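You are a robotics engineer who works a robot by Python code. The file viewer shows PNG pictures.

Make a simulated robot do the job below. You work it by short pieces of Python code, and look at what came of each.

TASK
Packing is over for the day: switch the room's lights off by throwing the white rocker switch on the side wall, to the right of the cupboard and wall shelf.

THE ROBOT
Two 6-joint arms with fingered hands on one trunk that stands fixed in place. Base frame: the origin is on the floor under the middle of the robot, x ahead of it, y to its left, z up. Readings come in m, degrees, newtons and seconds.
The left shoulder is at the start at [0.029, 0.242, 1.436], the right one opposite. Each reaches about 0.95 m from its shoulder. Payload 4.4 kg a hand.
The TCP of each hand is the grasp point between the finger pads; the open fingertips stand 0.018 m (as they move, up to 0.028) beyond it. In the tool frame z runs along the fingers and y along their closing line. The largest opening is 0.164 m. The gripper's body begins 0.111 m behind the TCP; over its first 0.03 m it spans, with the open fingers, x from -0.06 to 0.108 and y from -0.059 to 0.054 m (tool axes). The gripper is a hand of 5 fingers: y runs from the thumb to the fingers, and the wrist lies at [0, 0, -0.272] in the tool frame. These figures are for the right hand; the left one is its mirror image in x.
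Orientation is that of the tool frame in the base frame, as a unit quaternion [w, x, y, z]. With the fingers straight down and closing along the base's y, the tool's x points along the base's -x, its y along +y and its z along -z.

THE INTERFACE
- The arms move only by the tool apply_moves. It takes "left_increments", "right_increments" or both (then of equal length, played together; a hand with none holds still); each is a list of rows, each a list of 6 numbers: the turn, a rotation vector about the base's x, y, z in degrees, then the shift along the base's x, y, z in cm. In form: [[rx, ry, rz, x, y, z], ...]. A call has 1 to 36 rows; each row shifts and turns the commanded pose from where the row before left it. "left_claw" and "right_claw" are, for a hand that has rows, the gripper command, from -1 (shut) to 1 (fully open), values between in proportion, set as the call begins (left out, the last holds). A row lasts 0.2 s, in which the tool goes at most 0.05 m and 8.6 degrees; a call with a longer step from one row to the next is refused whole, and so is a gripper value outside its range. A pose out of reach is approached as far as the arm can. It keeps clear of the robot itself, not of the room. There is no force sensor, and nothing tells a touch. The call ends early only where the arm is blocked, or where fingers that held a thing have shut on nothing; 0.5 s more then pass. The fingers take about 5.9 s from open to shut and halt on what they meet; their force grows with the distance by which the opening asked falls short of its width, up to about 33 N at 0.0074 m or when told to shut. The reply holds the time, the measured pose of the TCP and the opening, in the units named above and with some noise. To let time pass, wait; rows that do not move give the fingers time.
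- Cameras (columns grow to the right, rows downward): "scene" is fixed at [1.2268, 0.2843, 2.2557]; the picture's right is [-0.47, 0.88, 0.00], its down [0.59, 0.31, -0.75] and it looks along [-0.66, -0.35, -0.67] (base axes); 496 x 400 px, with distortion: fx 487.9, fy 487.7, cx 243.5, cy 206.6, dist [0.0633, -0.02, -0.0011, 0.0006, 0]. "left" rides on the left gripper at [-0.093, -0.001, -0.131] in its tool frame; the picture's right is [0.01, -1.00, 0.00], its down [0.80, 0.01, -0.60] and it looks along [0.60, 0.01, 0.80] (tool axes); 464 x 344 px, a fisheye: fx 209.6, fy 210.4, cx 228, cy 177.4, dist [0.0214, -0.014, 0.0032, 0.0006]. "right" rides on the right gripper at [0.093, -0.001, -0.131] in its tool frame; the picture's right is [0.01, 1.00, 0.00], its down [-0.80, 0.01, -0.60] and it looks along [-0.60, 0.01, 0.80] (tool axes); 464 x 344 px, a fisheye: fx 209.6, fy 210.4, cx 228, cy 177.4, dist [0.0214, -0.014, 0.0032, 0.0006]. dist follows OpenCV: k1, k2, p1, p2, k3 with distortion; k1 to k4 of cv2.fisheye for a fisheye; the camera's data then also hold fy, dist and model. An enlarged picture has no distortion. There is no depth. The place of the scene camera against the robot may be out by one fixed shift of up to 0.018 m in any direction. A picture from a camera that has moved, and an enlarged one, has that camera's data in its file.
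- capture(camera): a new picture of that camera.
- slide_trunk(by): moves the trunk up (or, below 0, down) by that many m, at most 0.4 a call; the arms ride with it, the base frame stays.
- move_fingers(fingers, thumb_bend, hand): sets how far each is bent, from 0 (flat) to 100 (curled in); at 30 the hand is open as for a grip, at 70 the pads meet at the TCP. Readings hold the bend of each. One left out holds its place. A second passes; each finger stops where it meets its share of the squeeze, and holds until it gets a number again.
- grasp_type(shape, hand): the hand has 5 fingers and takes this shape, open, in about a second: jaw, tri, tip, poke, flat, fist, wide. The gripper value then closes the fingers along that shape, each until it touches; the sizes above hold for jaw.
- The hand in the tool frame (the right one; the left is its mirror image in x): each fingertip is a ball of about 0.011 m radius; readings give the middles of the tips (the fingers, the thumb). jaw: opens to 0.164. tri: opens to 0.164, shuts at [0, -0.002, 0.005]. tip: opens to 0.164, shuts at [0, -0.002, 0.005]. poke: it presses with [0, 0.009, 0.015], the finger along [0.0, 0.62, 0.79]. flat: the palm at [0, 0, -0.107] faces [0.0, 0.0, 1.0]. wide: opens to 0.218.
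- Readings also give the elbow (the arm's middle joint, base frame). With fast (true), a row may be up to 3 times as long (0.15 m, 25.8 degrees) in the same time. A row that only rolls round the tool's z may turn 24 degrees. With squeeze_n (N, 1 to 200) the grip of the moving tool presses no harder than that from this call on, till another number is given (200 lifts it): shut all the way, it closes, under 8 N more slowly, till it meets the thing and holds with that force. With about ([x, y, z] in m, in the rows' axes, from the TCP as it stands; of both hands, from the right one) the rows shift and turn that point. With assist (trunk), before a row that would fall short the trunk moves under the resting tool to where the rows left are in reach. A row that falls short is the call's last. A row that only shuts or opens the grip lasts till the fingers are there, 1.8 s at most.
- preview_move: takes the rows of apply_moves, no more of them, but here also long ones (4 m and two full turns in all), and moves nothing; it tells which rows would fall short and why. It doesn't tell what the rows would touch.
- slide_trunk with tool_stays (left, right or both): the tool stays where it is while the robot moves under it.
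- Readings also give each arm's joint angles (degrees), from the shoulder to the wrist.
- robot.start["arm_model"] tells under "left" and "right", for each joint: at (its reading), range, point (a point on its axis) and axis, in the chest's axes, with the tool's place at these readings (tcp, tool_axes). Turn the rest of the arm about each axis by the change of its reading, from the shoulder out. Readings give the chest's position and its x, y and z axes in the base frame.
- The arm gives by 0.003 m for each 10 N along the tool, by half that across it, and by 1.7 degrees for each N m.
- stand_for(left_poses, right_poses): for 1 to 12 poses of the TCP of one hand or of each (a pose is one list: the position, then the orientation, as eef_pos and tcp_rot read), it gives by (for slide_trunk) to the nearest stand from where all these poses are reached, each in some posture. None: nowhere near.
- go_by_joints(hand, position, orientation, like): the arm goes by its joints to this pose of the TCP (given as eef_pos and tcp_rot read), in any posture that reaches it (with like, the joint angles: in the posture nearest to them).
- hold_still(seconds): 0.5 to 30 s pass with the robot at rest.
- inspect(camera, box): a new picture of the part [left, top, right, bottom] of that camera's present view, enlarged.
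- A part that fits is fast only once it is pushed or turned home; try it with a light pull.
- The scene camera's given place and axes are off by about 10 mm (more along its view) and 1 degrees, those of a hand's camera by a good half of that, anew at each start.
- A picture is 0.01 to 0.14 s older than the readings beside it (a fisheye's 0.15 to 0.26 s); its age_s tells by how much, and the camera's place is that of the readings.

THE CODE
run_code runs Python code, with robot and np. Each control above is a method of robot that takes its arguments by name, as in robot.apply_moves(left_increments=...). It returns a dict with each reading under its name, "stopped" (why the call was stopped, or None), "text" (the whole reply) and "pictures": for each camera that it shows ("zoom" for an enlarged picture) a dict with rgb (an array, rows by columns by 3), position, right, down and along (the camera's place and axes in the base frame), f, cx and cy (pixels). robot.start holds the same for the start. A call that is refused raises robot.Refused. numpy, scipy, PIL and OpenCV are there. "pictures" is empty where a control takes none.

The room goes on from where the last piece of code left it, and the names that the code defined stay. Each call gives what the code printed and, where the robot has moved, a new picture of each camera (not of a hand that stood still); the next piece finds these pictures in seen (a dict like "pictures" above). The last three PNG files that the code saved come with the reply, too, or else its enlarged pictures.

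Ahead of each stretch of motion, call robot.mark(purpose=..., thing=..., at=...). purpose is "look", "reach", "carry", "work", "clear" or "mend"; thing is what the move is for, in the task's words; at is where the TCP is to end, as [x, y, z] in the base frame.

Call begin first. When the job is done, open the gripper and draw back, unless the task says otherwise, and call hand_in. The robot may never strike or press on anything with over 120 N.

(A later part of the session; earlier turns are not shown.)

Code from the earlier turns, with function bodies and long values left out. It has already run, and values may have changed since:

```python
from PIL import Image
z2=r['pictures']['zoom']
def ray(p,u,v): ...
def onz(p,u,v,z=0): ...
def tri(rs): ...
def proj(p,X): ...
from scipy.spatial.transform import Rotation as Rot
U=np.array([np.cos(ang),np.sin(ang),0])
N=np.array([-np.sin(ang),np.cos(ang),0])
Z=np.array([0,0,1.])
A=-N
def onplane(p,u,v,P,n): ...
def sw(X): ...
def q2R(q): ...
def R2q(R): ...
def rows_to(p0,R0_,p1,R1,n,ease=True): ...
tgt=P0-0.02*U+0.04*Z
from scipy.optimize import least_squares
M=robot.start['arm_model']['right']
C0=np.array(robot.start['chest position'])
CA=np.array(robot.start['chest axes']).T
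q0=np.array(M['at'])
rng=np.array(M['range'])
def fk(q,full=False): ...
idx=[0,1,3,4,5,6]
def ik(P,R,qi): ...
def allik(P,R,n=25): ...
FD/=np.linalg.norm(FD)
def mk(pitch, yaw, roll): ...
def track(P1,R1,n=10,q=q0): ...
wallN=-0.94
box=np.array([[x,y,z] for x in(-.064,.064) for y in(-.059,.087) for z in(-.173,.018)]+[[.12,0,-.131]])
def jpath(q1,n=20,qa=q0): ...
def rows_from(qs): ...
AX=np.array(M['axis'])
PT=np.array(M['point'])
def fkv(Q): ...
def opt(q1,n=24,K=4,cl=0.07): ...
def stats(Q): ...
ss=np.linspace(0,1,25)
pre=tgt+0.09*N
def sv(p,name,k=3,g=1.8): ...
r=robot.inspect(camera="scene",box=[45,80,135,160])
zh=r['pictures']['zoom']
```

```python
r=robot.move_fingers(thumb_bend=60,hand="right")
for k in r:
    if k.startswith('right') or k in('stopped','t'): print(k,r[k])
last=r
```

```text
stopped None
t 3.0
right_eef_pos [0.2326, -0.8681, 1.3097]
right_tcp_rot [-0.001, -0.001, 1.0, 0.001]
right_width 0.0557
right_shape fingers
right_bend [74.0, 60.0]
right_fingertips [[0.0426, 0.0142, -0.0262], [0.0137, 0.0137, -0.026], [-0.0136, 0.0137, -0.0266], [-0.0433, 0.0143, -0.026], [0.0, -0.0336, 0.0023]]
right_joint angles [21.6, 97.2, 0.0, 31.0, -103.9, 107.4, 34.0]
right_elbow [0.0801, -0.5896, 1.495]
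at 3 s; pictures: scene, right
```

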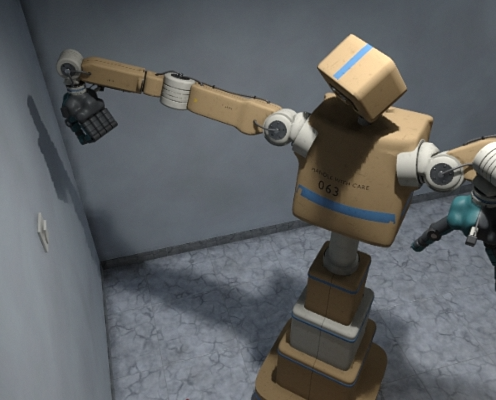

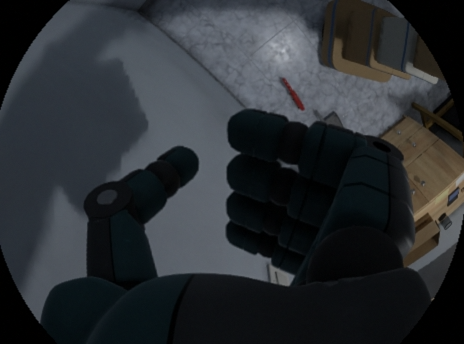

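```python
TH=np.array([0,-0.0336,0.0023])
R1=mk(0,0,45)
pre=tgt+(0.08+0.011)*N-R1.apply(TH)
pn=np.array(last['right_eef_pos'])
off=np.array([0.2335,-0.8677,1.3095])-fk(q0)[0]
q1,e=ik(pre-off,R1,[-9,54,0,116,-33,-64,-53])
path=opt(q1,cl=0.08)
n=24
s=np.linspace(0,1,n+1);s=0.5*s+0.5*(3*s**2-2*s**3)
Q=path(s);print(stats(Q))
P,Rm,pts=fkv(Q)
d=((np.einsum('nij,bj->nbi',Rm,box)+P[:,None]+off)@N-wallN).min(1)
rows=np.array(rows_from(Q))
for i in range(n+1): print(i,Q[i].round(0),sw(P[i]+off),'elb',pts[3][i],'cl %.3f'%d[i], '' if i==0 else '%.1f deg %.1f cm'%(np.linalg.norm(rows[i-1,:3]),np.linalg.norm(rows[i-1,3:])))
print(pre)
print(robot.preview_move(right_increments=rows.tolist()+[[0,0,0,*map(float,A*9)]])['text'])
```

```text
len 0.515 rot 128 clear 0.074 joints [ 99.  68.   0.  83. 110. 167.  91.]
0 [  21.   97.    0.   31. -104.  107.   34.] [-0.44  -0.783  1.31 ] elb [ 0.08  -0.587  1.495] cl 0.070 
1 [ 18.  98.   0.  32. -98. 106.  33.] [-0.433 -0.782  1.303] elb [ 0.074 -0.588  1.494] cl 0.071 2.6 deg 1.0 cm
2 [ 13.  98.   0.  34. -92. 105.  33.] [-0.423 -0.779  1.294] elb [ 0.068 -0.589  1.494] cl 0.073 3.1 deg 1.3 cm
3 [  8.  99.   0.  35. -85. 103.  32.] [-0.411 -0.777  1.285] elb [ 0.062 -0.589  1.494] cl 0.074 3.5 deg 1.6 cm
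4 [  2.  99.   0.  38. -77. 101.  31.] [-0.396 -0.775  1.273] elb [ 0.055 -0.59   1.494] cl 0.076 3.8 deg 1.9 cm
5 [ -3. 100.   0.  41. -70.  97.  29.] [-0.377 -0.775  1.258] elb [ 0.048 -0.59   1.494] cl 0.077 4.0 deg 2.3 cm
6 [ -9. 101.   0.  45. -62.  92.  28.] [-0.355 -0.777  1.241] elb [ 0.042 -0.59   1.495] cl 0.078 4.2 deg 2.8 cm
7 [-15. 101.   0.  50. -56.  86.  26.] [-0.33  -0.78   1.221] elb [ 0.036 -0.59   1.497] cl 0.079 4.2 deg 3.2 cm
8 [-21. 102.   0.  55. -50.  78.  24.] [-0.303 -0.784  1.2  ] elb [ 0.032 -0.589  1.501] cl 0.077 4.3 deg 3.5 cm
9 [-26. 103.   0.  61. -44.  69.  22.] [-0.276 -0.787  1.179] elb [ 0.029 -0.588  1.506] cl 0.075 4.5 deg 3.5 cm
10 [-31. 104.   0.  67. -39.  59.  19.] [-0.248 -0.789  1.159] elb [ 0.028 -0.587  1.512] cl 0.075 4.7 deg 3.4 cm
11 [-35. 106.   0.  73. -34.  49.  15.] [-0.222 -0.791  1.141] elb [ 0.029 -0.586  1.517] cl 0.075 5.1 deg 3.2 cm
12 [-38. 106.   0.  78. -30.  38.  11.] [-0.196 -0.794  1.125] elb [ 0.028 -0.585  1.519] cl 0.075 5.8 deg 3.0 cm
13 [-40. 105.   0.  84. -25.  26.   5.] [-0.172 -0.797  1.115] elb [ 0.024 -0.586  1.516] cl 0.075 6.7 deg 2.6 cm
14 [-40. 103.   0.  90. -21.  14.  -1.] [-0.152 -0.801  1.109] elb [ 0.014 -0.589  1.505] cl 0.075 7.7 deg 2.1 cm
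15 [-39.  99.   0.  96. -18.   2.  -9.] [-0.136 -0.805  1.111] elb [-0.001 -0.592  1.485] cl 0.075 8.5 deg 1.7 cm
16 [-36.  93.   0. 101. -15. -11. -16.] [-0.123 -0.81   1.118] elb [-0.018 -0.594  1.456] cl 0.075 8.7 deg 1.5 cm
17 [-33.  86.   0. 106. -15. -22. -24.] [-0.113 -0.813  1.13 ] elb [-0.032 -0.592  1.418] cl 0.075 8.4 deg 1.6 cm
18 [-28.  79.   0. 109. -16. -32. -31.] [-0.104 -0.817  1.146] elb [-0.04  -0.587  1.376] cl 0.076 7.7 deg 1.8 cm
19 [-23.  72.   0. 111. -18. -40. -37.] [-0.096 -0.822  1.163] elb [-0.039 -0.576  1.332] cl 0.076 7.0 deg 1.9 cm
20 [-19.  66.   0. 112. -21. -46. -42.] [-0.088 -0.828  1.179] elb [-0.031 -0.563  1.292] cl 0.076 6.3 deg 1.9 cm
21 [-14.  60.   0. 112. -25. -51. -47.] [-0.081 -0.834  1.194] elb [-0.017 -0.547  1.258] cl 0.075 5.5 deg 1.7 cm
22 [-10.  55.   0. 111. -29. -55. -51.] [-0.074 -0.838  1.206] elb [-0.001 -0.53   1.229] cl 0.075 4.7 deg 1.5 cm
23 [ -6.  50.   0. 110. -33. -57. -54.] [-0.067 -0.841  1.216] elb [ 0.017 -0.514  1.207] cl 0.077 3.8 deg 1.3 cm
24 [ -3.  47.   0. 110. -36. -60. -57.] [-0.06  -0.843  1.223] elb [ 0.033 -0.499  1.19 ] cl 0.079 3.0 deg 1.0 cm
[ 0.547 -0.644  1.223]
right hand would fall short: row 16, 17, 18, 19, 20, 21, 22, 23, 24, 25 (row 16: the arm can't take that pose from this posture; short by 0.015 m and 8.0 degrees; another posture of the arm reaches the last pose; with assist the robot looks for a place from which the rows are in reach)
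right fingertips at the last pose, as now bent (base frame): [[0.575, -0.701, 1.185], [0.589, -0.687, 1.205], [0.603, -0.673, 1.225], [0.618, -0.659, 1.246], [0.592, -0.725, 1.249]]
at 3 s; pictures: scene
```

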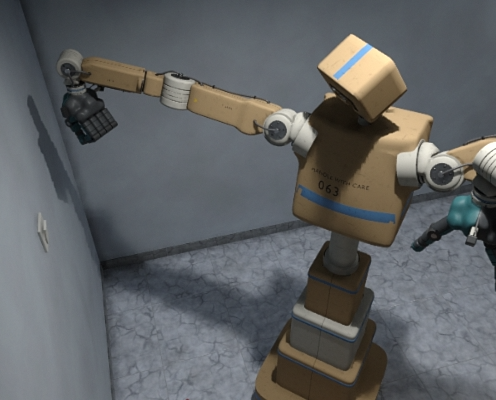

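```python
box=np.array([[0,-.036,.016],[0,-.085,-.035],[.055,.01,-.012],[-.055,.01,-.012],[.062,.085,-.035],[-.062,.085,-.035],[.064,-.07,-.13],[-.064,-.07,-.13],[.064,.07,-.13],[-.064,.07,-.13],[.12,0,-.131],[-.09,0,-.14]])
def opt(q1,n=24,K=4,cl=0.08,w=np.array([.25,.12,0,.08,.08,.08,.06])):
    s=np.linspace(0,1,n+1)
    def Qf(c,s=s):
        Q=q0+np.outer(s,q1-q0);B=np.sin(np.pi*np.outer(s,np.arange(1,K+1)))
        Q[:,idx]+=B@c.reshape(K,6);return Q
    def f(c):
        Q=Qf(c);P,R,_=fkv(Q)
        dr=Rot.from_matrix(R[1:]@R[:-1].transpose(0,2,1)).as_rotvec()
        d=(np.einsum('nij,bj->nbi',R,box)+P[:,None]+off)@N-wallN
        return np.r_[np.diff(P,axis=0).ravel(),0.25*dr.ravel(),(w*np.radians(np.diff(Q,axis=0))).ravel(),2*np.diff(P,2,axis=0).ravel(),3*np.maximum(0,cl-d).ravel()]
    c=least_squares(f,np.zeros(K*6),x_scale=10.).x
    return lambda s:Qf(c,s)
cands={}
for w1 in [.15,.25,.4,.7]:
    path=opt(q1,w=np.array([w1,.12,0,.08,.08,.08,.06]),cl=0.085)
    for n in (22,23,24):
        s=np.linspace(0,1,n+1);s=0.5*s+0.5*(3*s**2-2*s**3)
        Q=path(s);rows=np.array(rows_from(Q));cands[w1,n]=(Q,rows)
        i=np.abs(Q[:,5]).argmin();P=fkv(Q)[0]
        print(w1,n,stats(Q),'cross',Q[i].round(0),'minz %.2f maxU %.2f'%(P[:,2].min(),(P@U).max()),'max %.1f %.1f'%(np.linalg.norm(rows[:,:3],axis=1).max(),np.linalg.norm(rows[:,3:],axis=1).max()))
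        print('     ',robot.preview_move(right_increments=rows.tolist()+[[0,0,0,*map(float,A*9)]])['text'].split('\n')[0][:150])
```

```text
0.15 22 len 0.561 rot 122 clear 0.067 joints [103.  58.   0.  83. 114. 167.  91.] cross [-42.  97.   0.  91. -16.   4.   7.] minz 1.09 maxU -0.06 max 9.2 4.1
      right hand would fall short: row 14, 15, 16, 17, 18, 19, 20, 21, 22, 23 (row 14: the arm can't take that pose from this posture; short by 0.016 m and 
0.15 23 len 0.561 rot 122 clear 0.067 joints [103.  58.   0.  83. 114. 167.  91.] cross [-41.  95.   0.  93. -15.  -1.   4.] minz 1.09 maxU -0.06 max 8.8 3.9
      right hand would fall short: row 14 (row 14: the arm can't take that pose from this posture; short by 0.004 m and 1.0 degrees; another posture of the 
0.15 24 len 0.561 rot 122 clear 0.067 joints [103.  58.   0.  83. 114. 167.  91.] cross [-40.  93.   0.  96. -14.  -6.   0.] minz 1.09 maxU -0.06 max 8.4 3.7
      right hand would fall short: row 15 (row 15: the arm can't take that pose from this posture; short by 0.012 m and 5.0 degrees; another posture of the 
0.25 22 len 0.557 rot 133 clear 0.067 joints [ 89.  53.   0.  83. 106. 168.  91.] cross [-34.  87.   0.  95. -18.  -1.  -3.] minz 1.10 maxU -0.06 max 10.1 4.2
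      right hand would fall short: row 14, 15, 16, 17, 18, 19, 20, 21, 22, 23 (row 14: the arm can't take that pose from this posture; short by 0.004 m and 
0.25 23 len 0.557 rot 133 clear 0.067 joints [ 89.  53.   0.  83. 106. 168.  91.] cross [-33.  85.   0.  97. -18.  -6.  -7.] minz 1.10 maxU -0.06 max 9.7 4.0
      right hand would fall short: row 15, 16, 17 (row 15: the arm can't take that pose from this posture; short by 0.011 m and 5.0 degrees; another posture
0.25 24 len 0.558 rot 133 clear 0.067 joints [ 89.  53.   0.  83. 106. 168.  91.] cross [-35.  88.   0.  93. -19.   2.  -1.] minz 1.10 maxU -0.06 max 9.2 3.8
      right hand would fall short: row 16, 17, 18, 19, 20, 21, 22, 23, 24, 25 (row 16: the arm can't take that pose from this posture; short by 0.017 m and 
0.4 22 len 0.556 rot 152 clear 0.067 joints [ 68.  51.   0.  80.  91. 174.  91.] cross [-24.  75.   0.  98. -25.  -4. -15.] minz 1.13 maxU -0.05 max 11.4 4.6
      every row is in reach
0.4 23 len 0.556 rot 152 clear 0.067 joints [ 68.  51.   0.  80.  91. 174.  91.] cross [-25.  79.   0.  94. -26.   6.  -8.] minz 1.12 maxU -0.05 max 11.0 4.4
      every row is in reach
0.4 24 len 0.557 rot 152 clear 0.067 joints [ 68.  51.   0.  80.  91. 174.  91.] cross [-24.  77.   0.  96. -26.   1. -11.] minz 1.13 maxU -0.05 max 10.5 4.2
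      every row is in reach
0.7 22 len 0.631 rot 175 clear 0.067 joints [ 41.  53.   0.  79.  71. 181.  93.] cross [-11.  68.   0.  96. -37.   6. -18.] minz 1.19 maxU 0.04 max 12.9 5.3
      every row is in reach
0.7 23 len 0.631 rot 175 clear 0.067 joints [ 41.  53.   0.  79.  71. 181.  93.] cross [-11.  66.   0.  98. -36.   1. -21.] minz 1.19 maxU 0.04 max 12.3 5.1
      every row is in reach
0.7 24 len 0.631 rot 175 clear 0.067 joints [ 41.  53.   0.  79.  71. 181.  93.] cross [-11.  64.   0.  99. -36.  -3. -24.] minz 1.19 maxU 0.04 max 11.8 4.9
      every row is in reach
at 3 s; pictures: scene
```

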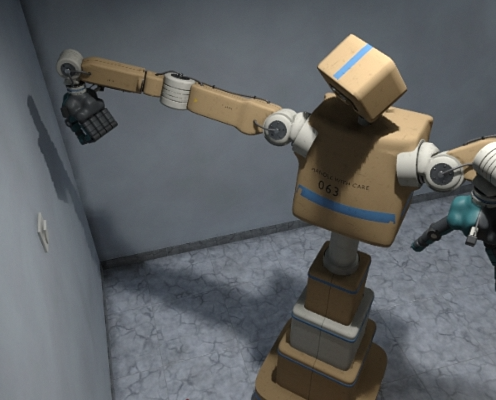

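```python
path=opt(q1,w=np.array([.45,.12,0,.08,.08,.08,.06]),cl=0.085)
sf=np.linspace(0,1,201);rf=np.array(rows_from(path(sf)))
c=np.r_[0,np.cumsum(np.hypot(np.linalg.norm(rf[:,:3],axis=1)/8.6,np.linalg.norm(rf[:,3:],axis=1)/7))];c/=c[-1]
n=26
w=np.minimum(1,np.minimum(np.arange(1,n+1),np.arange(n,0,-1))/5.);t=np.r_[0,np.cumsum(w)]/w.sum()
Q=path(np.interp(t,c,sf));rows=np.array(rows_from(Q))
mr,mp=np.linalg.norm(rows[:,:3],axis=1).max(),np.linalg.norm(rows[:,3:],axis=1).max()
print(stats(Q),mr,mp,np.abs(np.diff(Q,axis=0)).max(0))
pv=robot.preview_move(right_increments=rows.tolist())['text'];print(pv)
def show(r):
    for k in r:
        if k.startswith('right') or k in('stopped','t','chest position'): print(k,r[k])
    print('thumb (u,n,z)',sw(thumb(r)).round(4).tolist())
def thumb(r): return np.array(r['right_eef_pos'])+q2R(r['right_tcp_rot']).apply(r['right_fingertips'][4])
if pv.startswith('every row') and mr<8.6 and mp<5:
    robot.mark(purpose="reach",thing="white rocker switch",at=[float(x) for x in pre])
    last=robot.apply_moves(right_increments=rows.tolist());show(last)
```

```text
len 0.562 rot 158 clear 0.067 joints [ 62.  52.   0.  79.  87. 176.  91.] 7.950194438420333 4.761347736266479 [ 4.243  4.691  0.     6.715  8.743 10.89   7.261]
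right hand would fall short: row 18 (row 18: the arm can't take that pose from this posture; short by 0.006 m and 6.0 degrees; another posture of the arm reaches the last pose; with assist the robot looks for a place from which the rows are in reach)
right fingertips at the last pose, as now bent (base frame): [[0.512, -0.637, 1.185], [0.526, -0.623, 1.205], [0.54, -0.609, 1.225], [0.555, -0.594, 1.246], [0.529, -0.66, 1.249]]
at 3 s; pictures: scene
```

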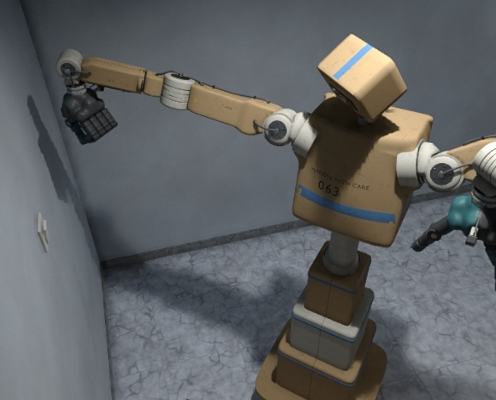

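```python
def build(n,delta,path=path,c=c):
    w=np.minimum(1,np.minimum(np.arange(1,n+1),np.arange(n,0,-1))/5.);t=np.r_[0,np.cumsum(w)]/w.sum()
    Q=path(np.interp(t,c,sf));P,Rm,pts=fkv(Q)
    i=np.abs(Q[:,5]).argmin()
    qa=Q[i].copy();qb=qa.copy();qb[5]+=1
    ax=(fk(qb)[1]*fk(qa)[1].inv()).as_rotvec();ax/=np.linalg.norm(ax)
    side=np.cross(ax,Rm[i][:,2])
    g=np.exp(-(Q[:,5]/35.)**4)
    Rr=Rot.from_rotvec(np.outer(g*np.radians(delta),side))*Rot.from_matrix(Rm)
    return np.c_[(Rr[1:]*Rr[:-1].inv()).as_rotvec(degrees=True),np.diff(P,axis=0)*100],Q
for n in (25,26,27):
    out=[]
    for delta in (-2,-1.5,-1,-.5,0,.5,1,1.5,2):
        rows,Q=build(n,delta)
        tx=robot.preview_move(right_increments=rows.tolist())['text']
        out.append((delta,'ok' if tx.startswith('every') else tx.split('(')[0][29:45]))
    i=np.abs(Q[:,5]).argmin()
    print(n,Q[i-1:i+2,5].round(1),out)
```

```text
25 [  7.5  -3.4 -14.2] [(-2, 'row 17, 18, 19, '), (-1.5, 'row 18, 19, 20, '), (-1, 'ok'), (-0.5, 'ok'), (0, 'row 17, 18, 19, '), (0.5, 'row 17, 18, 19, '), (1, 'row 17, 18, 19, '), (1.5, 'row 17, 18, 19, '), (2, 'row 17, 18, 19, ')]
26 [14.3  4.  -6.3] [(-2, 'row 18, 19, 20, '), (-1.5, 'row 18 '), (-1, 'ok'), (-0.5, 'ok'), (0, 'row 18 '), (0.5, 'row 18, 19, 20, '), (1, 'row 18, 19, 20, '), (1.5, 'row 18, 19, 20, '), (2, 'row 18, 19, 20, ')]
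27 [10.8  0.9 -9. ] [(-2, 'row 19, 20, 21, '), (-1.5, 'row 19, 20, 21, '), (-1, 'ok'), (-0.5, 'ok'), (0, 'ok'), (0.5, 'row 19, 20, 21, '), (1, 'row 19, 20, 21, '), (1.5, 'row 19, 20, 21, '), (2, 'row 19, 20, 21, ')]
at 3 s; pictures: scene
```

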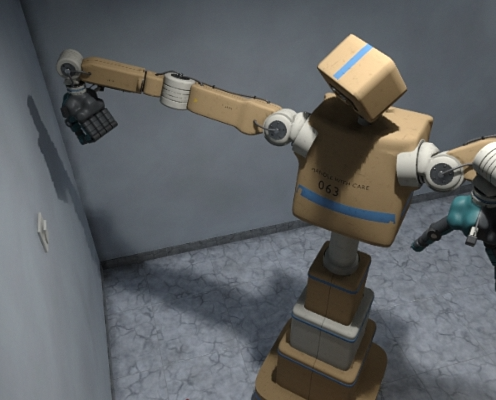

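```python
rows,Q=build(26,-0.7)
pv=robot.preview_move(right_increments=rows.tolist())['text'];print(pv)
if pv.startswith('every row'):
    robot.mark(purpose="reach",thing="white rocker switch",at=[float(x) for x in pre])
    last=robot.apply_moves(right_increments=rows.tolist());show(last)
```

```text
every row is in reach
right fingertips at the last pose, as now bent (base frame): [[0.511, -0.637, 1.185], [0.526, -0.623, 1.205], [0.54, -0.609, 1.225], [0.555, -0.594, 1.246], [0.529, -0.66, 1.249]]
stopped None
t 9.4
right_eef_pos [0.5433, -0.641, 1.2243]
right_tcp_rot [0.495, 0.002, 0.71, -0.501]
right_width 0.0559
right_shape fingers
right_bend [74.0, 60.0]
right_fingertips [[0.0432, 0.0128, -0.0249], [0.0137, 0.0137, -0.026], [-0.0136, 0.0137, -0.0266], [-0.0432, 0.0131, -0.0255], [0.0002, -0.035, 0.0027]]
right_joint angles [-3.9, 47.4, 0.0, 110.4, -35.5, -59.9, -56.7]
right_elbow [0.0279, -0.5054, 1.1952]
right joints allow a turn about the tool's z of [230.0, -110.0]
chest position [0.0051, -0.0012, 1.4328]
thumb (u,n,z) [-0.0851, -0.841, 1.249]
at 9 s; pictures: scene, right
```

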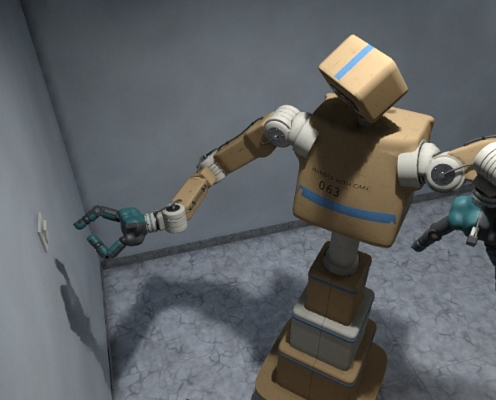

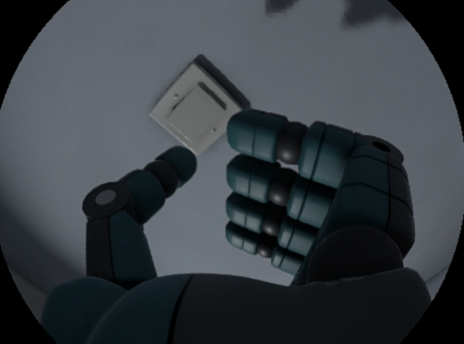

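```python
zr=robot.inspect(camera="right",box=[135,50,265,190])['pictures']['zoom'];sv(zr,'zr.png',2.5,1.7)
zs=robot.inspect(camera="scene",box=[25,192,107,258])['pictures']['zoom'];sv(zs,'zs.png',2.5,1.3)
zr2=robot.inspect(camera="right",box=[160,72,236,148])['pictures']['zoom'];sv(zr2,'zr2.png',2.5,1.7)
for z in (zr,zs,zr2): print({k:v for k,v in z.items() if k!='rgb'},z['rgb'].shape)
preR=last
```

```text
{'position': array([ 0.404, -0.595,  1.162]), 'right': array([ 0.492,  0.493, -0.718]), 'down': array([-0.009,  0.827,  0.562]), 'along': array([ 0.87 , -0.271,  0.411]), 'f': 574.8, 'cx': 330.0, 'cy': 427.1, 'age_s': 0.206} (464, 464, 3)
{'position': array([1.227, 0.284, 2.256]), 'right': array([-0.473,  0.881,  0.   ]), 'down': array([ 0.586,  0.315, -0.747]), 'along': array([-0.658, -0.353, -0.665]), 'f': 2927.8, 'cx': 1304.1, 'cy': 86.9, 'age_s': 0.045} (394, 496, 3)
{'position': array([ 0.404, -0.595,  1.162]), 'right': array([ 0.492,  0.493, -0.718]), 'down': array([-0.009,  0.827,  0.562]), 'along': array([ 0.87 , -0.271,  0.411]), 'f': 1091.1, 'cx': 409.3, 'cy': 617.4, 'age_s': 0.206} (464, 464, 3)
at 9 s; pictures: zr.png, zs.png, zr2.png
```

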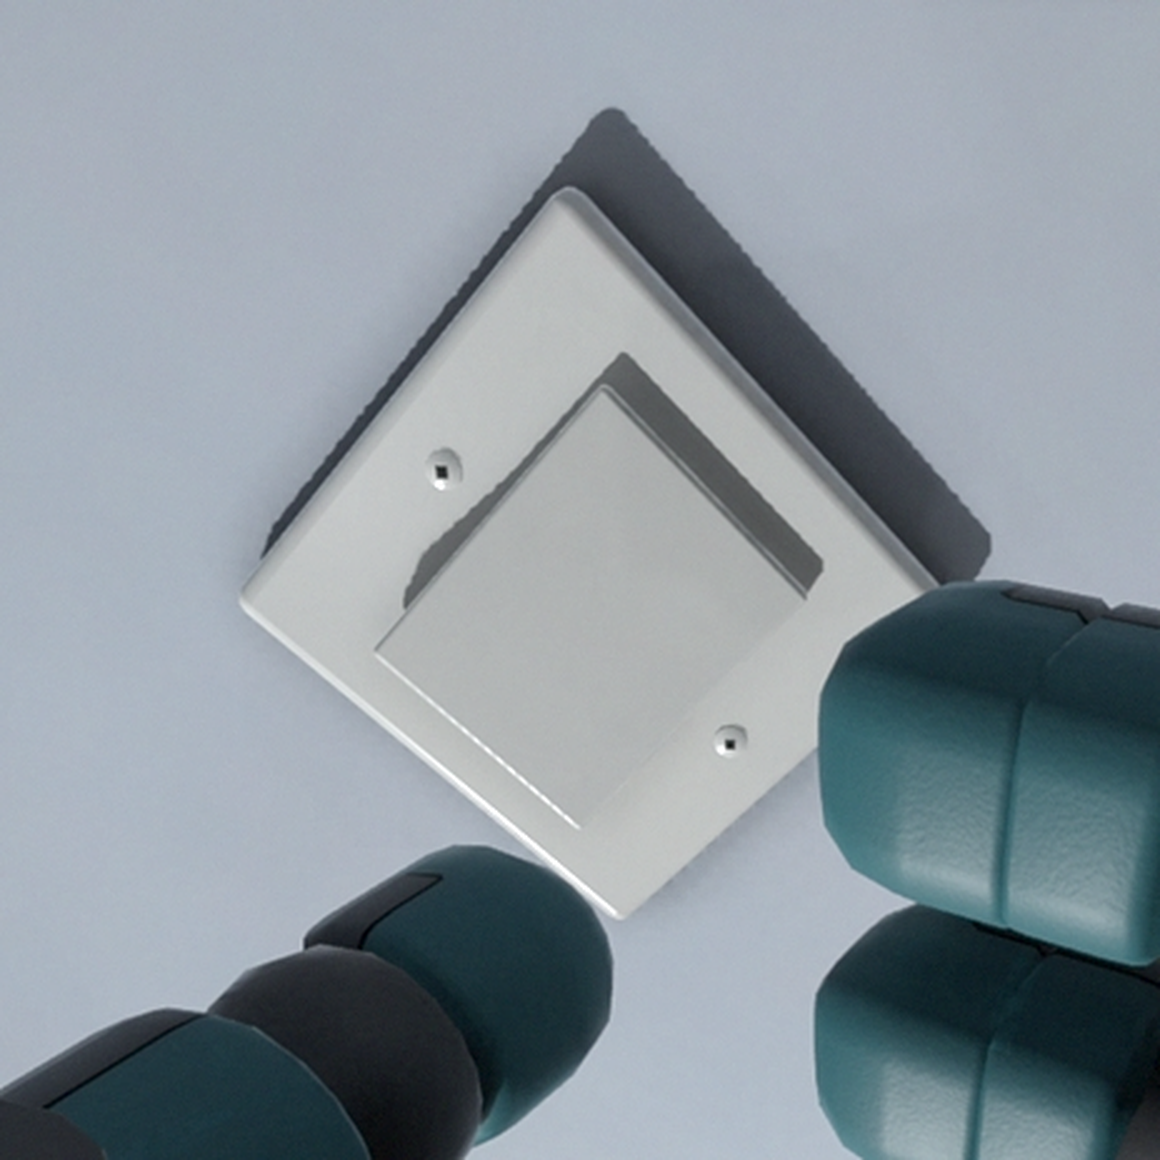

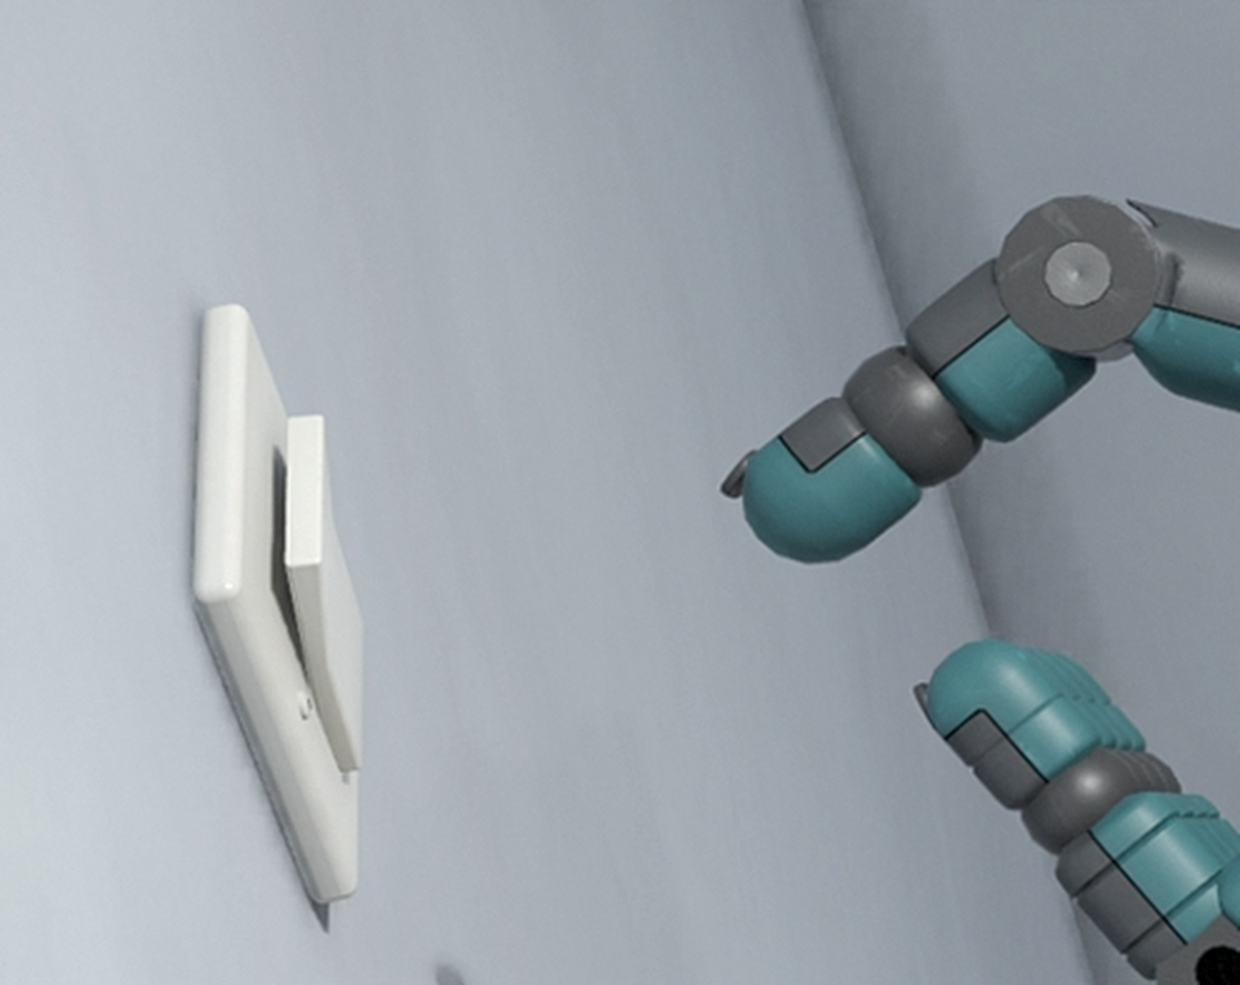

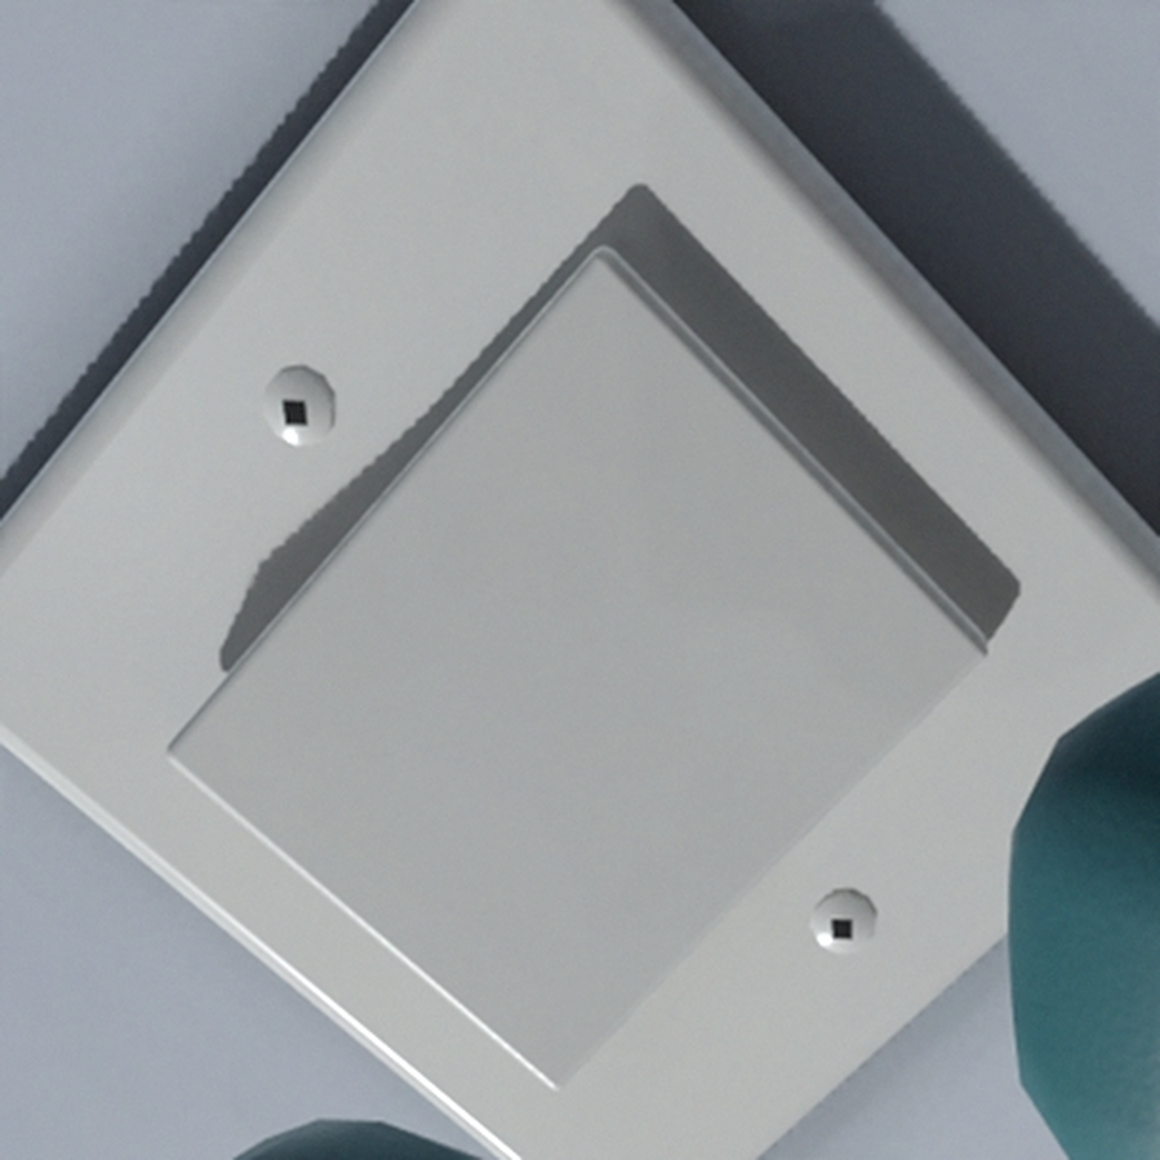

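```python
np.set_printoptions(precision=4)
pp={'top-':((375,652),(323,417)),'top+':((579,828),(320,564)),'bot-':((604,388),(363,622)),'bot+':((806,600),(360,769)),'screw+':((730,744),(308,705)),'thumb':((486,972),(810,495))}
px=lambda a,k=2.5:((a[0]+.5)/k-.5,(a[1]+.5)/k-.5)
Tb=thumb(preR)
print('proj thumb',proj(zr,Tb)*2.5,proj(zs,Tb)*2.5)
def shift(p,uv,X):
    o,d=ray(p,*uv);v=X-o;return v-d*(v@d)
dr_=shift(zr,px(pp['thumb'][0]),Tb);ds_=shift(zs,px(pp['thumb'][1]),Tb);print(dr_,ds_)
for k,(a,b) in pp.items():
    ra,rb=ray(zr,*px(a)),ray(zs,*px(b))
    X,e=tri([ra,rb]);X2,e2=tri([(ra[0]+dr_,ra[1]),(rb[0]+ds_,rb[1])])
    print(k,sw(X),round(e[0],4),'| corrected',sw(X2),round(e2[0],4))
for k,a,b in [('bot-',(604,388),(186,174)),('bot+',(806,600),(244,211)),('screw-',(442,472),(179,238))]:
    X,e=tri([ray(zr,*px(a)),ray(z2,*b)]);print('hand-hand',k,sw(X),round(e[0],4))
o,d=ray(zs,*px((724,492)));o=o+ds_
Rn=q2R(preR['right_tcp_rot']);xa=Rn.as_matrix()[:,0]
nail=o+d*((Tb-o)@xa)/(d@xa);print('nail',sw(nail),Rn.inv().apply(nail-Tb))
```

```text
proj thumb [[ 522.4908 1011.1198]] [[749.9138 439.2739]]
[0.0029 0.0052 0.0002] [ 0.0007 -0.0119  0.0104]
top- [-0.1131 -0.9196  1.2593] 0.0063 | corrected [-0.1108 -0.9293  1.2703] 0.0
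top+ [-0.0716 -0.9205  1.2595] 0.0077 | corrected [-0.0679 -0.9294  1.2706] 0.0004
bot- [-0.1114 -0.9263  1.2074] 0.0079 | corrected [-0.1102 -0.9354  1.2159] 0.0004
bot+ [-0.0694 -0.9277  1.2079] 0.0089 | corrected [-0.0669 -0.9357  1.2164] 0.0006
screw+ [-0.061  -0.9301  1.2344] 0.0085 | corrected [-0.0578 -0.9384  1.2441] 0.0005
thumb [-0.09   -0.8315  1.2358] 0.0066 | corrected [-0.0851 -0.841   1.249 ] 0.0
hand-hand bot- [-0.1162 -0.9383  1.2161] 0.0002
hand-hand bot+ [-0.0735 -0.9384  1.2162] 0.0009
hand-hand screw- [-0.1259 -0.9411  1.2435] 0.0005
nail [-0.0878 -0.8571  1.2516] [ 0.     -0.0039  0.016 ]
at 9 s; pictures: none, as the robot has not moved
```

```python
pn=np.array(last['right_eef_pos'])
dv=-0.064*N+0.011*Z-0.002*U
robot.mark(purpose="reach",thing="white rocker switch",at=[float(x) for x in pn+dv])
w=np.array([1,2,2.5,2,1.2,.6]);w/=w.sum()
last=robot.apply_moves(right_increments=[[0,0,0,*map(float,dv*100*k)] for k in w]);show(last)
def look():
    global zr,zs
    zr=robot.inspect(camera="right",box=[125,95,275,245])['pictures']['zoom'];sv(zr,'zr.png',2.5,1.7)
    zs=robot.inspect(camera="scene",box=[15,195,97,261])['pictures']['zoom'];sv(zs,'zs.png',2.5,1.3)
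look()
print({k:float(p['rgb'].mean()) for k,p in last['pictures'].items()})
```

```text
stopped None
t 11.0
right_eef_pos [0.5863, -0.6884, 1.2364]
right_tcp_rot [0.496, 0.002, 0.71, -0.501]
right_width 0.0559
right_shape fingers
right_bend [74.0, 60.0]
right_fingertips [[0.0432, 0.0128, -0.0249], [0.0137, 0.0137, -0.026], [-0.0136, 0.0137, -0.0266], [-0.0432, 0.0131, -0.0255], [0.0002, -0.035, 0.0027]]
right_joint angles [2.9, 50.6, 0.0, 99.2, -32.1, -54.0, -55.7]
right_elbow [0.0663, -0.5159, 1.2131]
right joints allow a turn about the tool's z of [220.0, -110.0]
chest position [0.0056, 0.0006, 1.4326]
thumb (u,n,z) [-0.0876, -0.905, 1.261]
{}
at 11 s; pictures: scene, right, zr.png, zs.png
```

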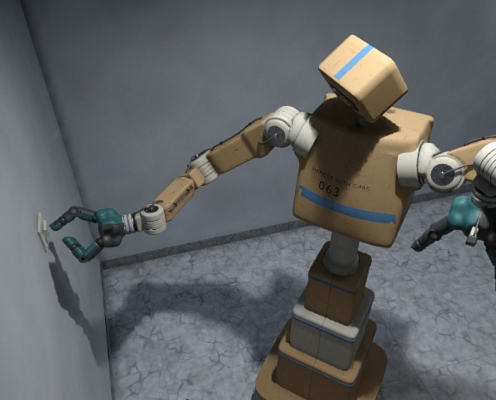

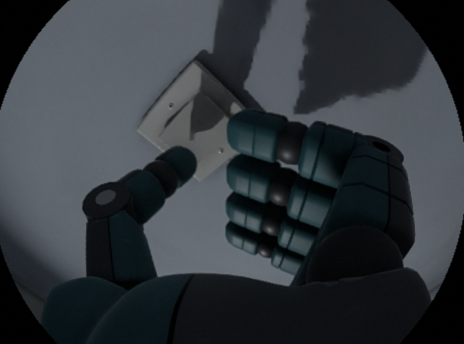

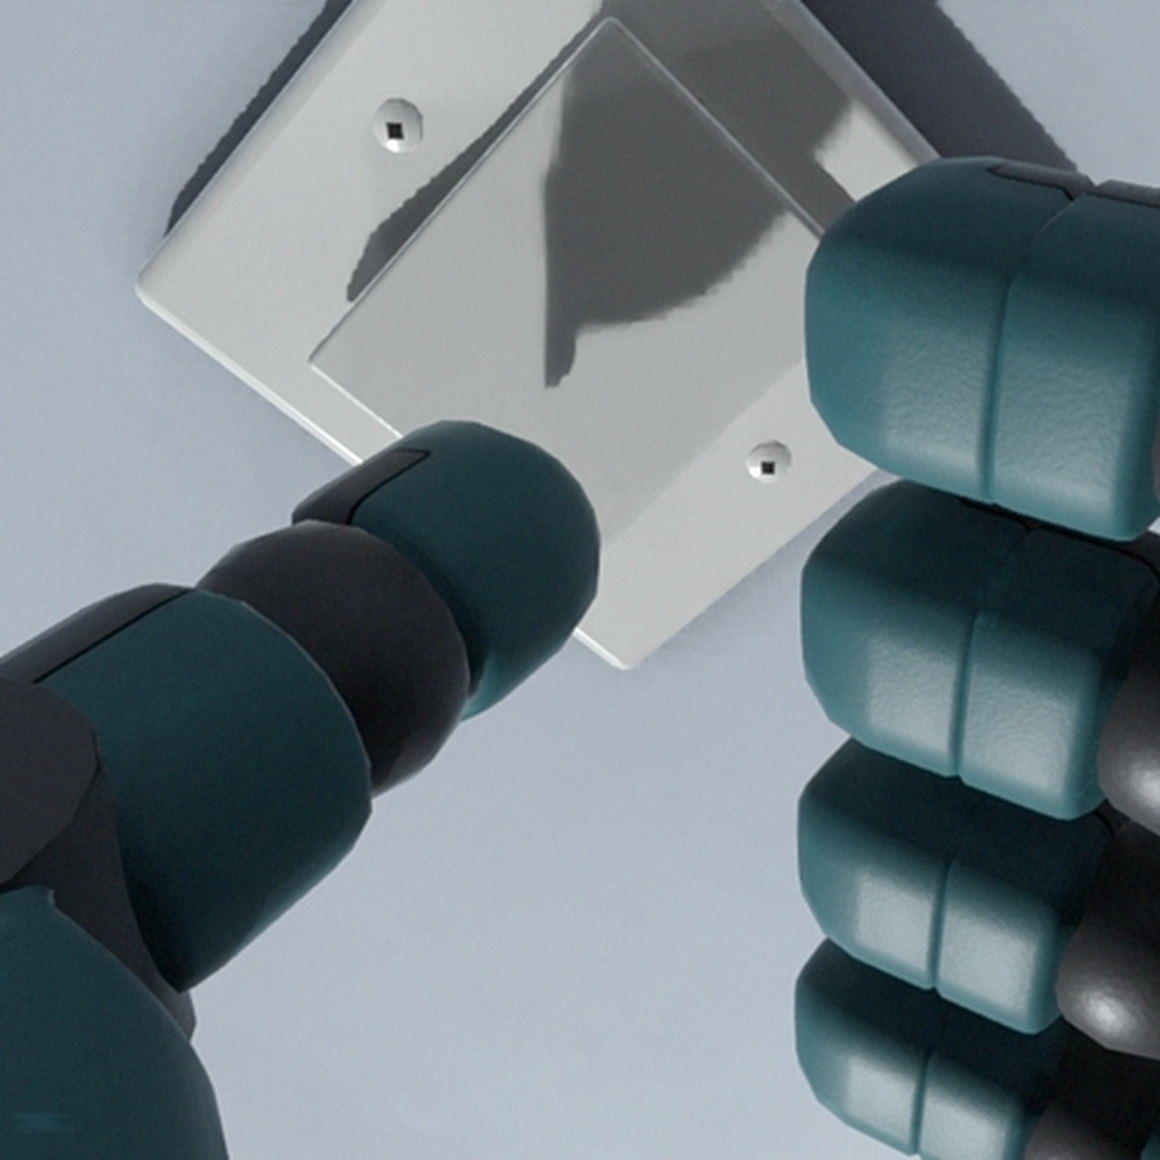

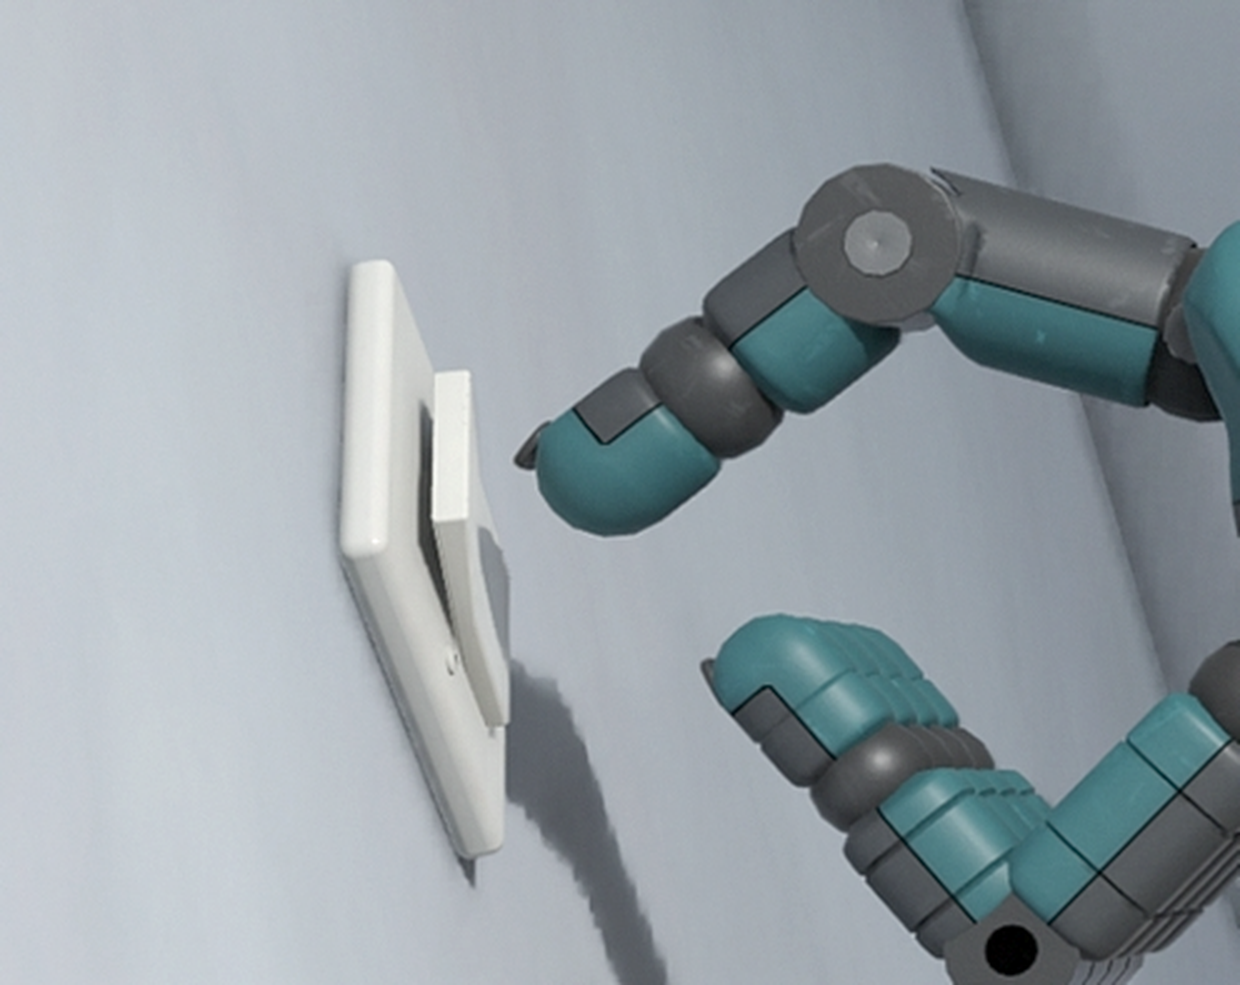

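```python
print({k:float(p['rgb'].mean()) for k,p in seen.items()})
pn=np.array(last['right_eef_pos'])
dv=-0.016*N-0.001*Z
robot.mark(purpose="work",thing="white rocker switch",at=[float(x) for x in pn+dv])
w=np.array([1,1.2,1,1,.8]);w/=w.sum()
last=robot.apply_moves(right_increments=[[0,0,0,*map(float,dv*100*k)] for k in w]);show(last)
look()
```

```text
{'scene': 97.17429435483871, 'right': 54.759522854851646, 'left': 59.27251027465918}
stopped None
t 12.4
right_eef_pos [0.5969, -0.6987, 1.2357]
right_tcp_rot [0.495, 0.003, 0.708, -0.503]
right_width 0.0559
right_shape fingers
right_bend [74.0, 60.0]
right_fingertips [[0.0432, 0.0128, -0.0249], [0.0137, 0.0137, -0.026], [-0.0136, 0.0137, -0.0266], [-0.0432, 0.0131, -0.0255], [-0.0005, -0.0357, 0.0041]]
right_joint angles [4.6, 50.3, 0.0, 96.0, -32.6, -52.2, -55.6]
right_elbow [0.0769, -0.5128, 1.211]
right joints allow a turn about the tool's z of [220.0, -110.0]
chest position [0.0034, 0.0007, 1.4325]
thumb (u,n,z) [-0.0872, -0.921, 1.2614]
at 12 s; pictures: scene, right, zr.png, zs.png
```

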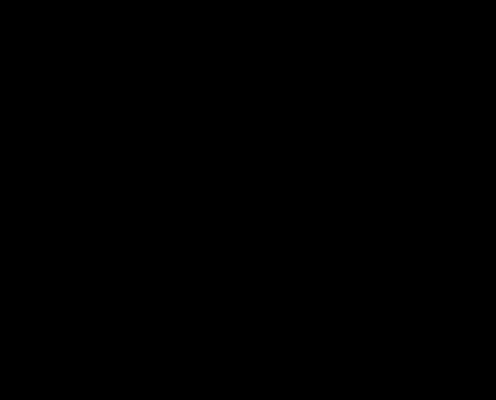

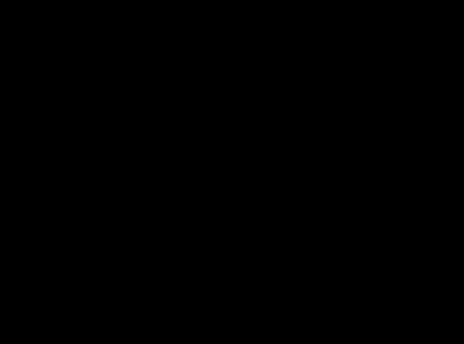

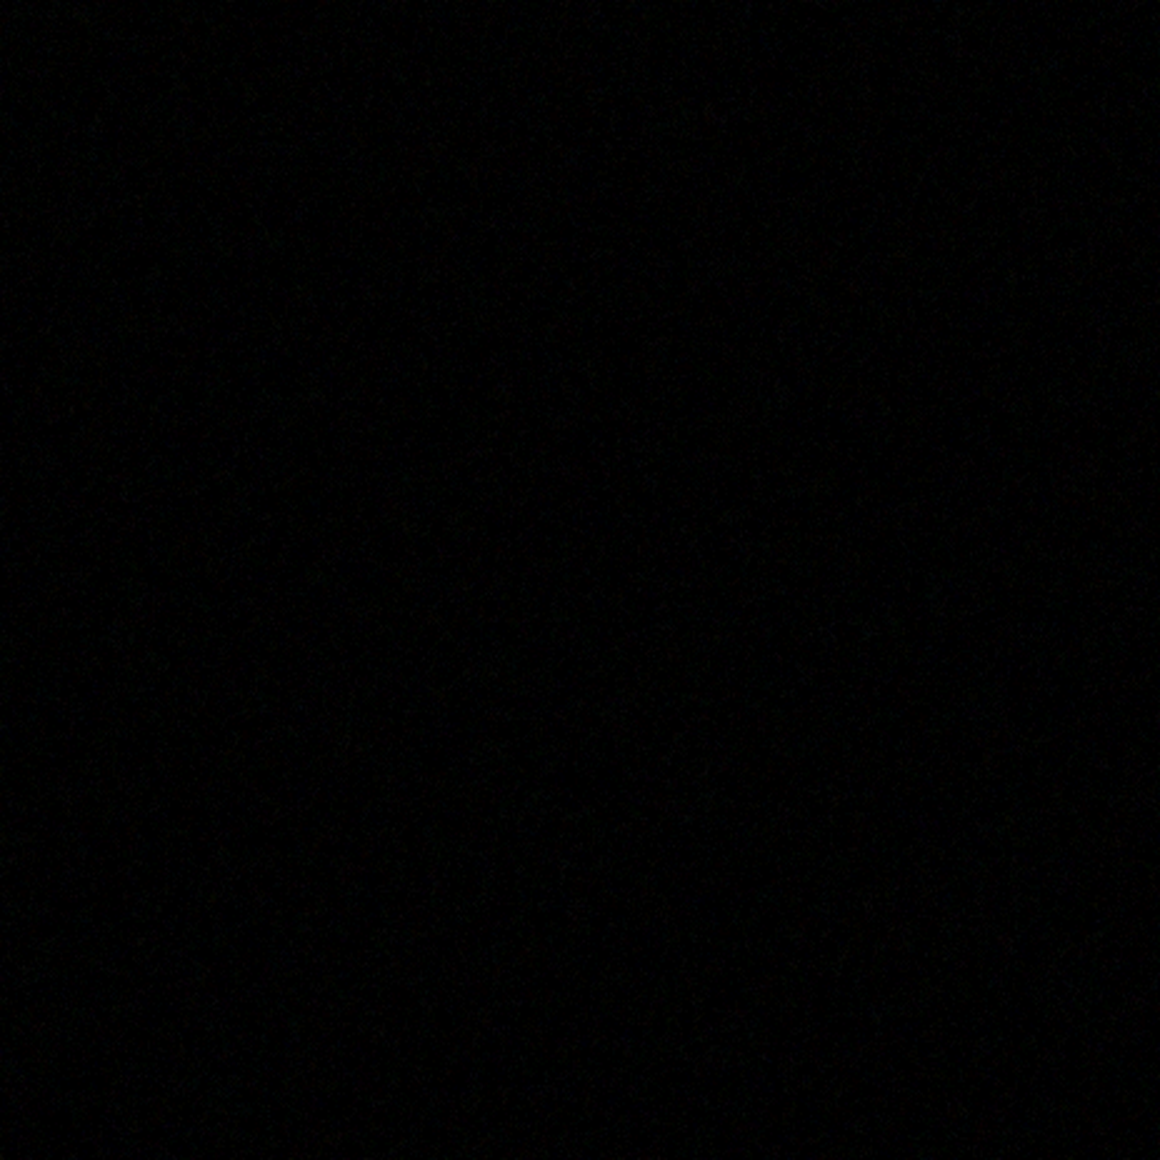

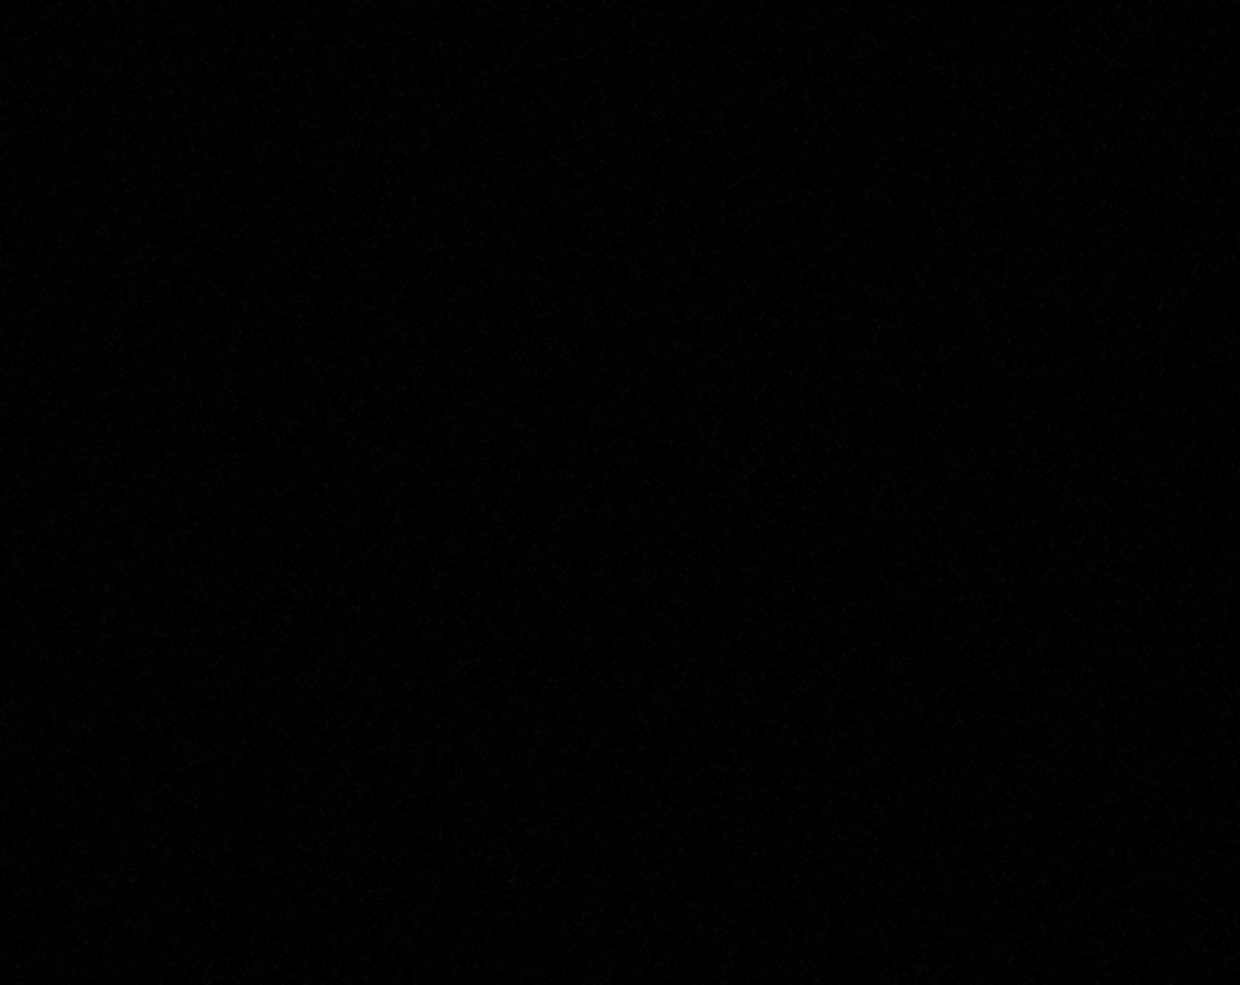

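```python
pn=np.array(last['right_eef_pos'])
dv=0.15*N
w=np.array([1,2,3,3,3,2,1.]);w/=w.sum()
rows=[[0,0,0,*map(float,dv*100*k)] for k in w]
pv=robot.preview_move(right_increments=rows)['text'];print(pv)
if pv.startswith('every'):
    robot.mark(purpose="clear",thing="white rocker switch",at=[float(x) for x in pn+dv])
    last=robot.apply_moves(right_increments=rows);show(last)
    if last['stopped'] is None:
        last=robot.grasp_type(shape="jaw",hand="right");show(last)
for c_ in ('scene','left','right'):
    p=robot.capture(camera=c_)['pictures'][c_];print(c_,p['rgb'].mean(),p['rgb'].max())
    if c_=='left': sv(p,'l.png',1,2)
```

```text
every row is in reach
right fingertips at the last pose, as now bent (base frame): [[0.46, -0.589, 1.196], [0.476, -0.574, 1.215], [0.49, -0.56, 1.235], [0.504, -0.546, 1.256], [0.479, -0.613, 1.26]]
stopped None
t 14.3
right_eef_pos [0.4933, -0.5922, 1.2349]
right_tcp_rot [0.497, 0.005, 0.708, -0.502]
right_width 0.056
right_shape fingers
right_bend [74.0, 60.0]
right_fingertips [[0.0432, 0.0128, -0.0249], [0.0137, 0.0137, -0.026], [-0.0136, 0.0137, -0.0266], [-0.0432, 0.0131, -0.0255], [0.0006, -0.0348, 0.0032]]
right_joint angles [-10.2, 43.7, 0.0, 123.1, -38.8, -66.5, -60.3]
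right_elbow [-0.0085, -0.4889, 1.1783]
right joints allow a turn about the tool's z of [230.0, -110.0]
chest position [0.0035, 0.0005, 1.4325]
thumb (u,n,z) [-0.087, -0.7715, 1.259]
stopped None
t 15.2
right_eef_pos [0.4934, -0.5923, 1.2349]
right_tcp_rot [0.497, 0.005, 0.708, -0.502]
right_width 0.164
right_shape jaw
right_bend [31.0, 27.0]
right_fingertips [[0.0429, 0.0921, 0.0069], [0.014, 0.092, 0.0077], [-0.0133, 0.0928, 0.0074], [-0.043, 0.0923, 0.0071], [0.0005, -0.0939, 0.0047]]
right_joint angles [-10.2, 43.7, 0.0, 123.1, -38.9, -66.5, -60.3]
right_elbow [-0.0056, -0.4896, 1.1793]
chest position [0.0036, 0.0004, 1.4325]
thumb (u,n,z) [-0.1288, -0.7731, 1.3008]
scene 0.3100302419354839 4
left 0.2551874498797113 3
right 0.2595687984496124 4
at 15 s; pictures: scene, right, l.png
```

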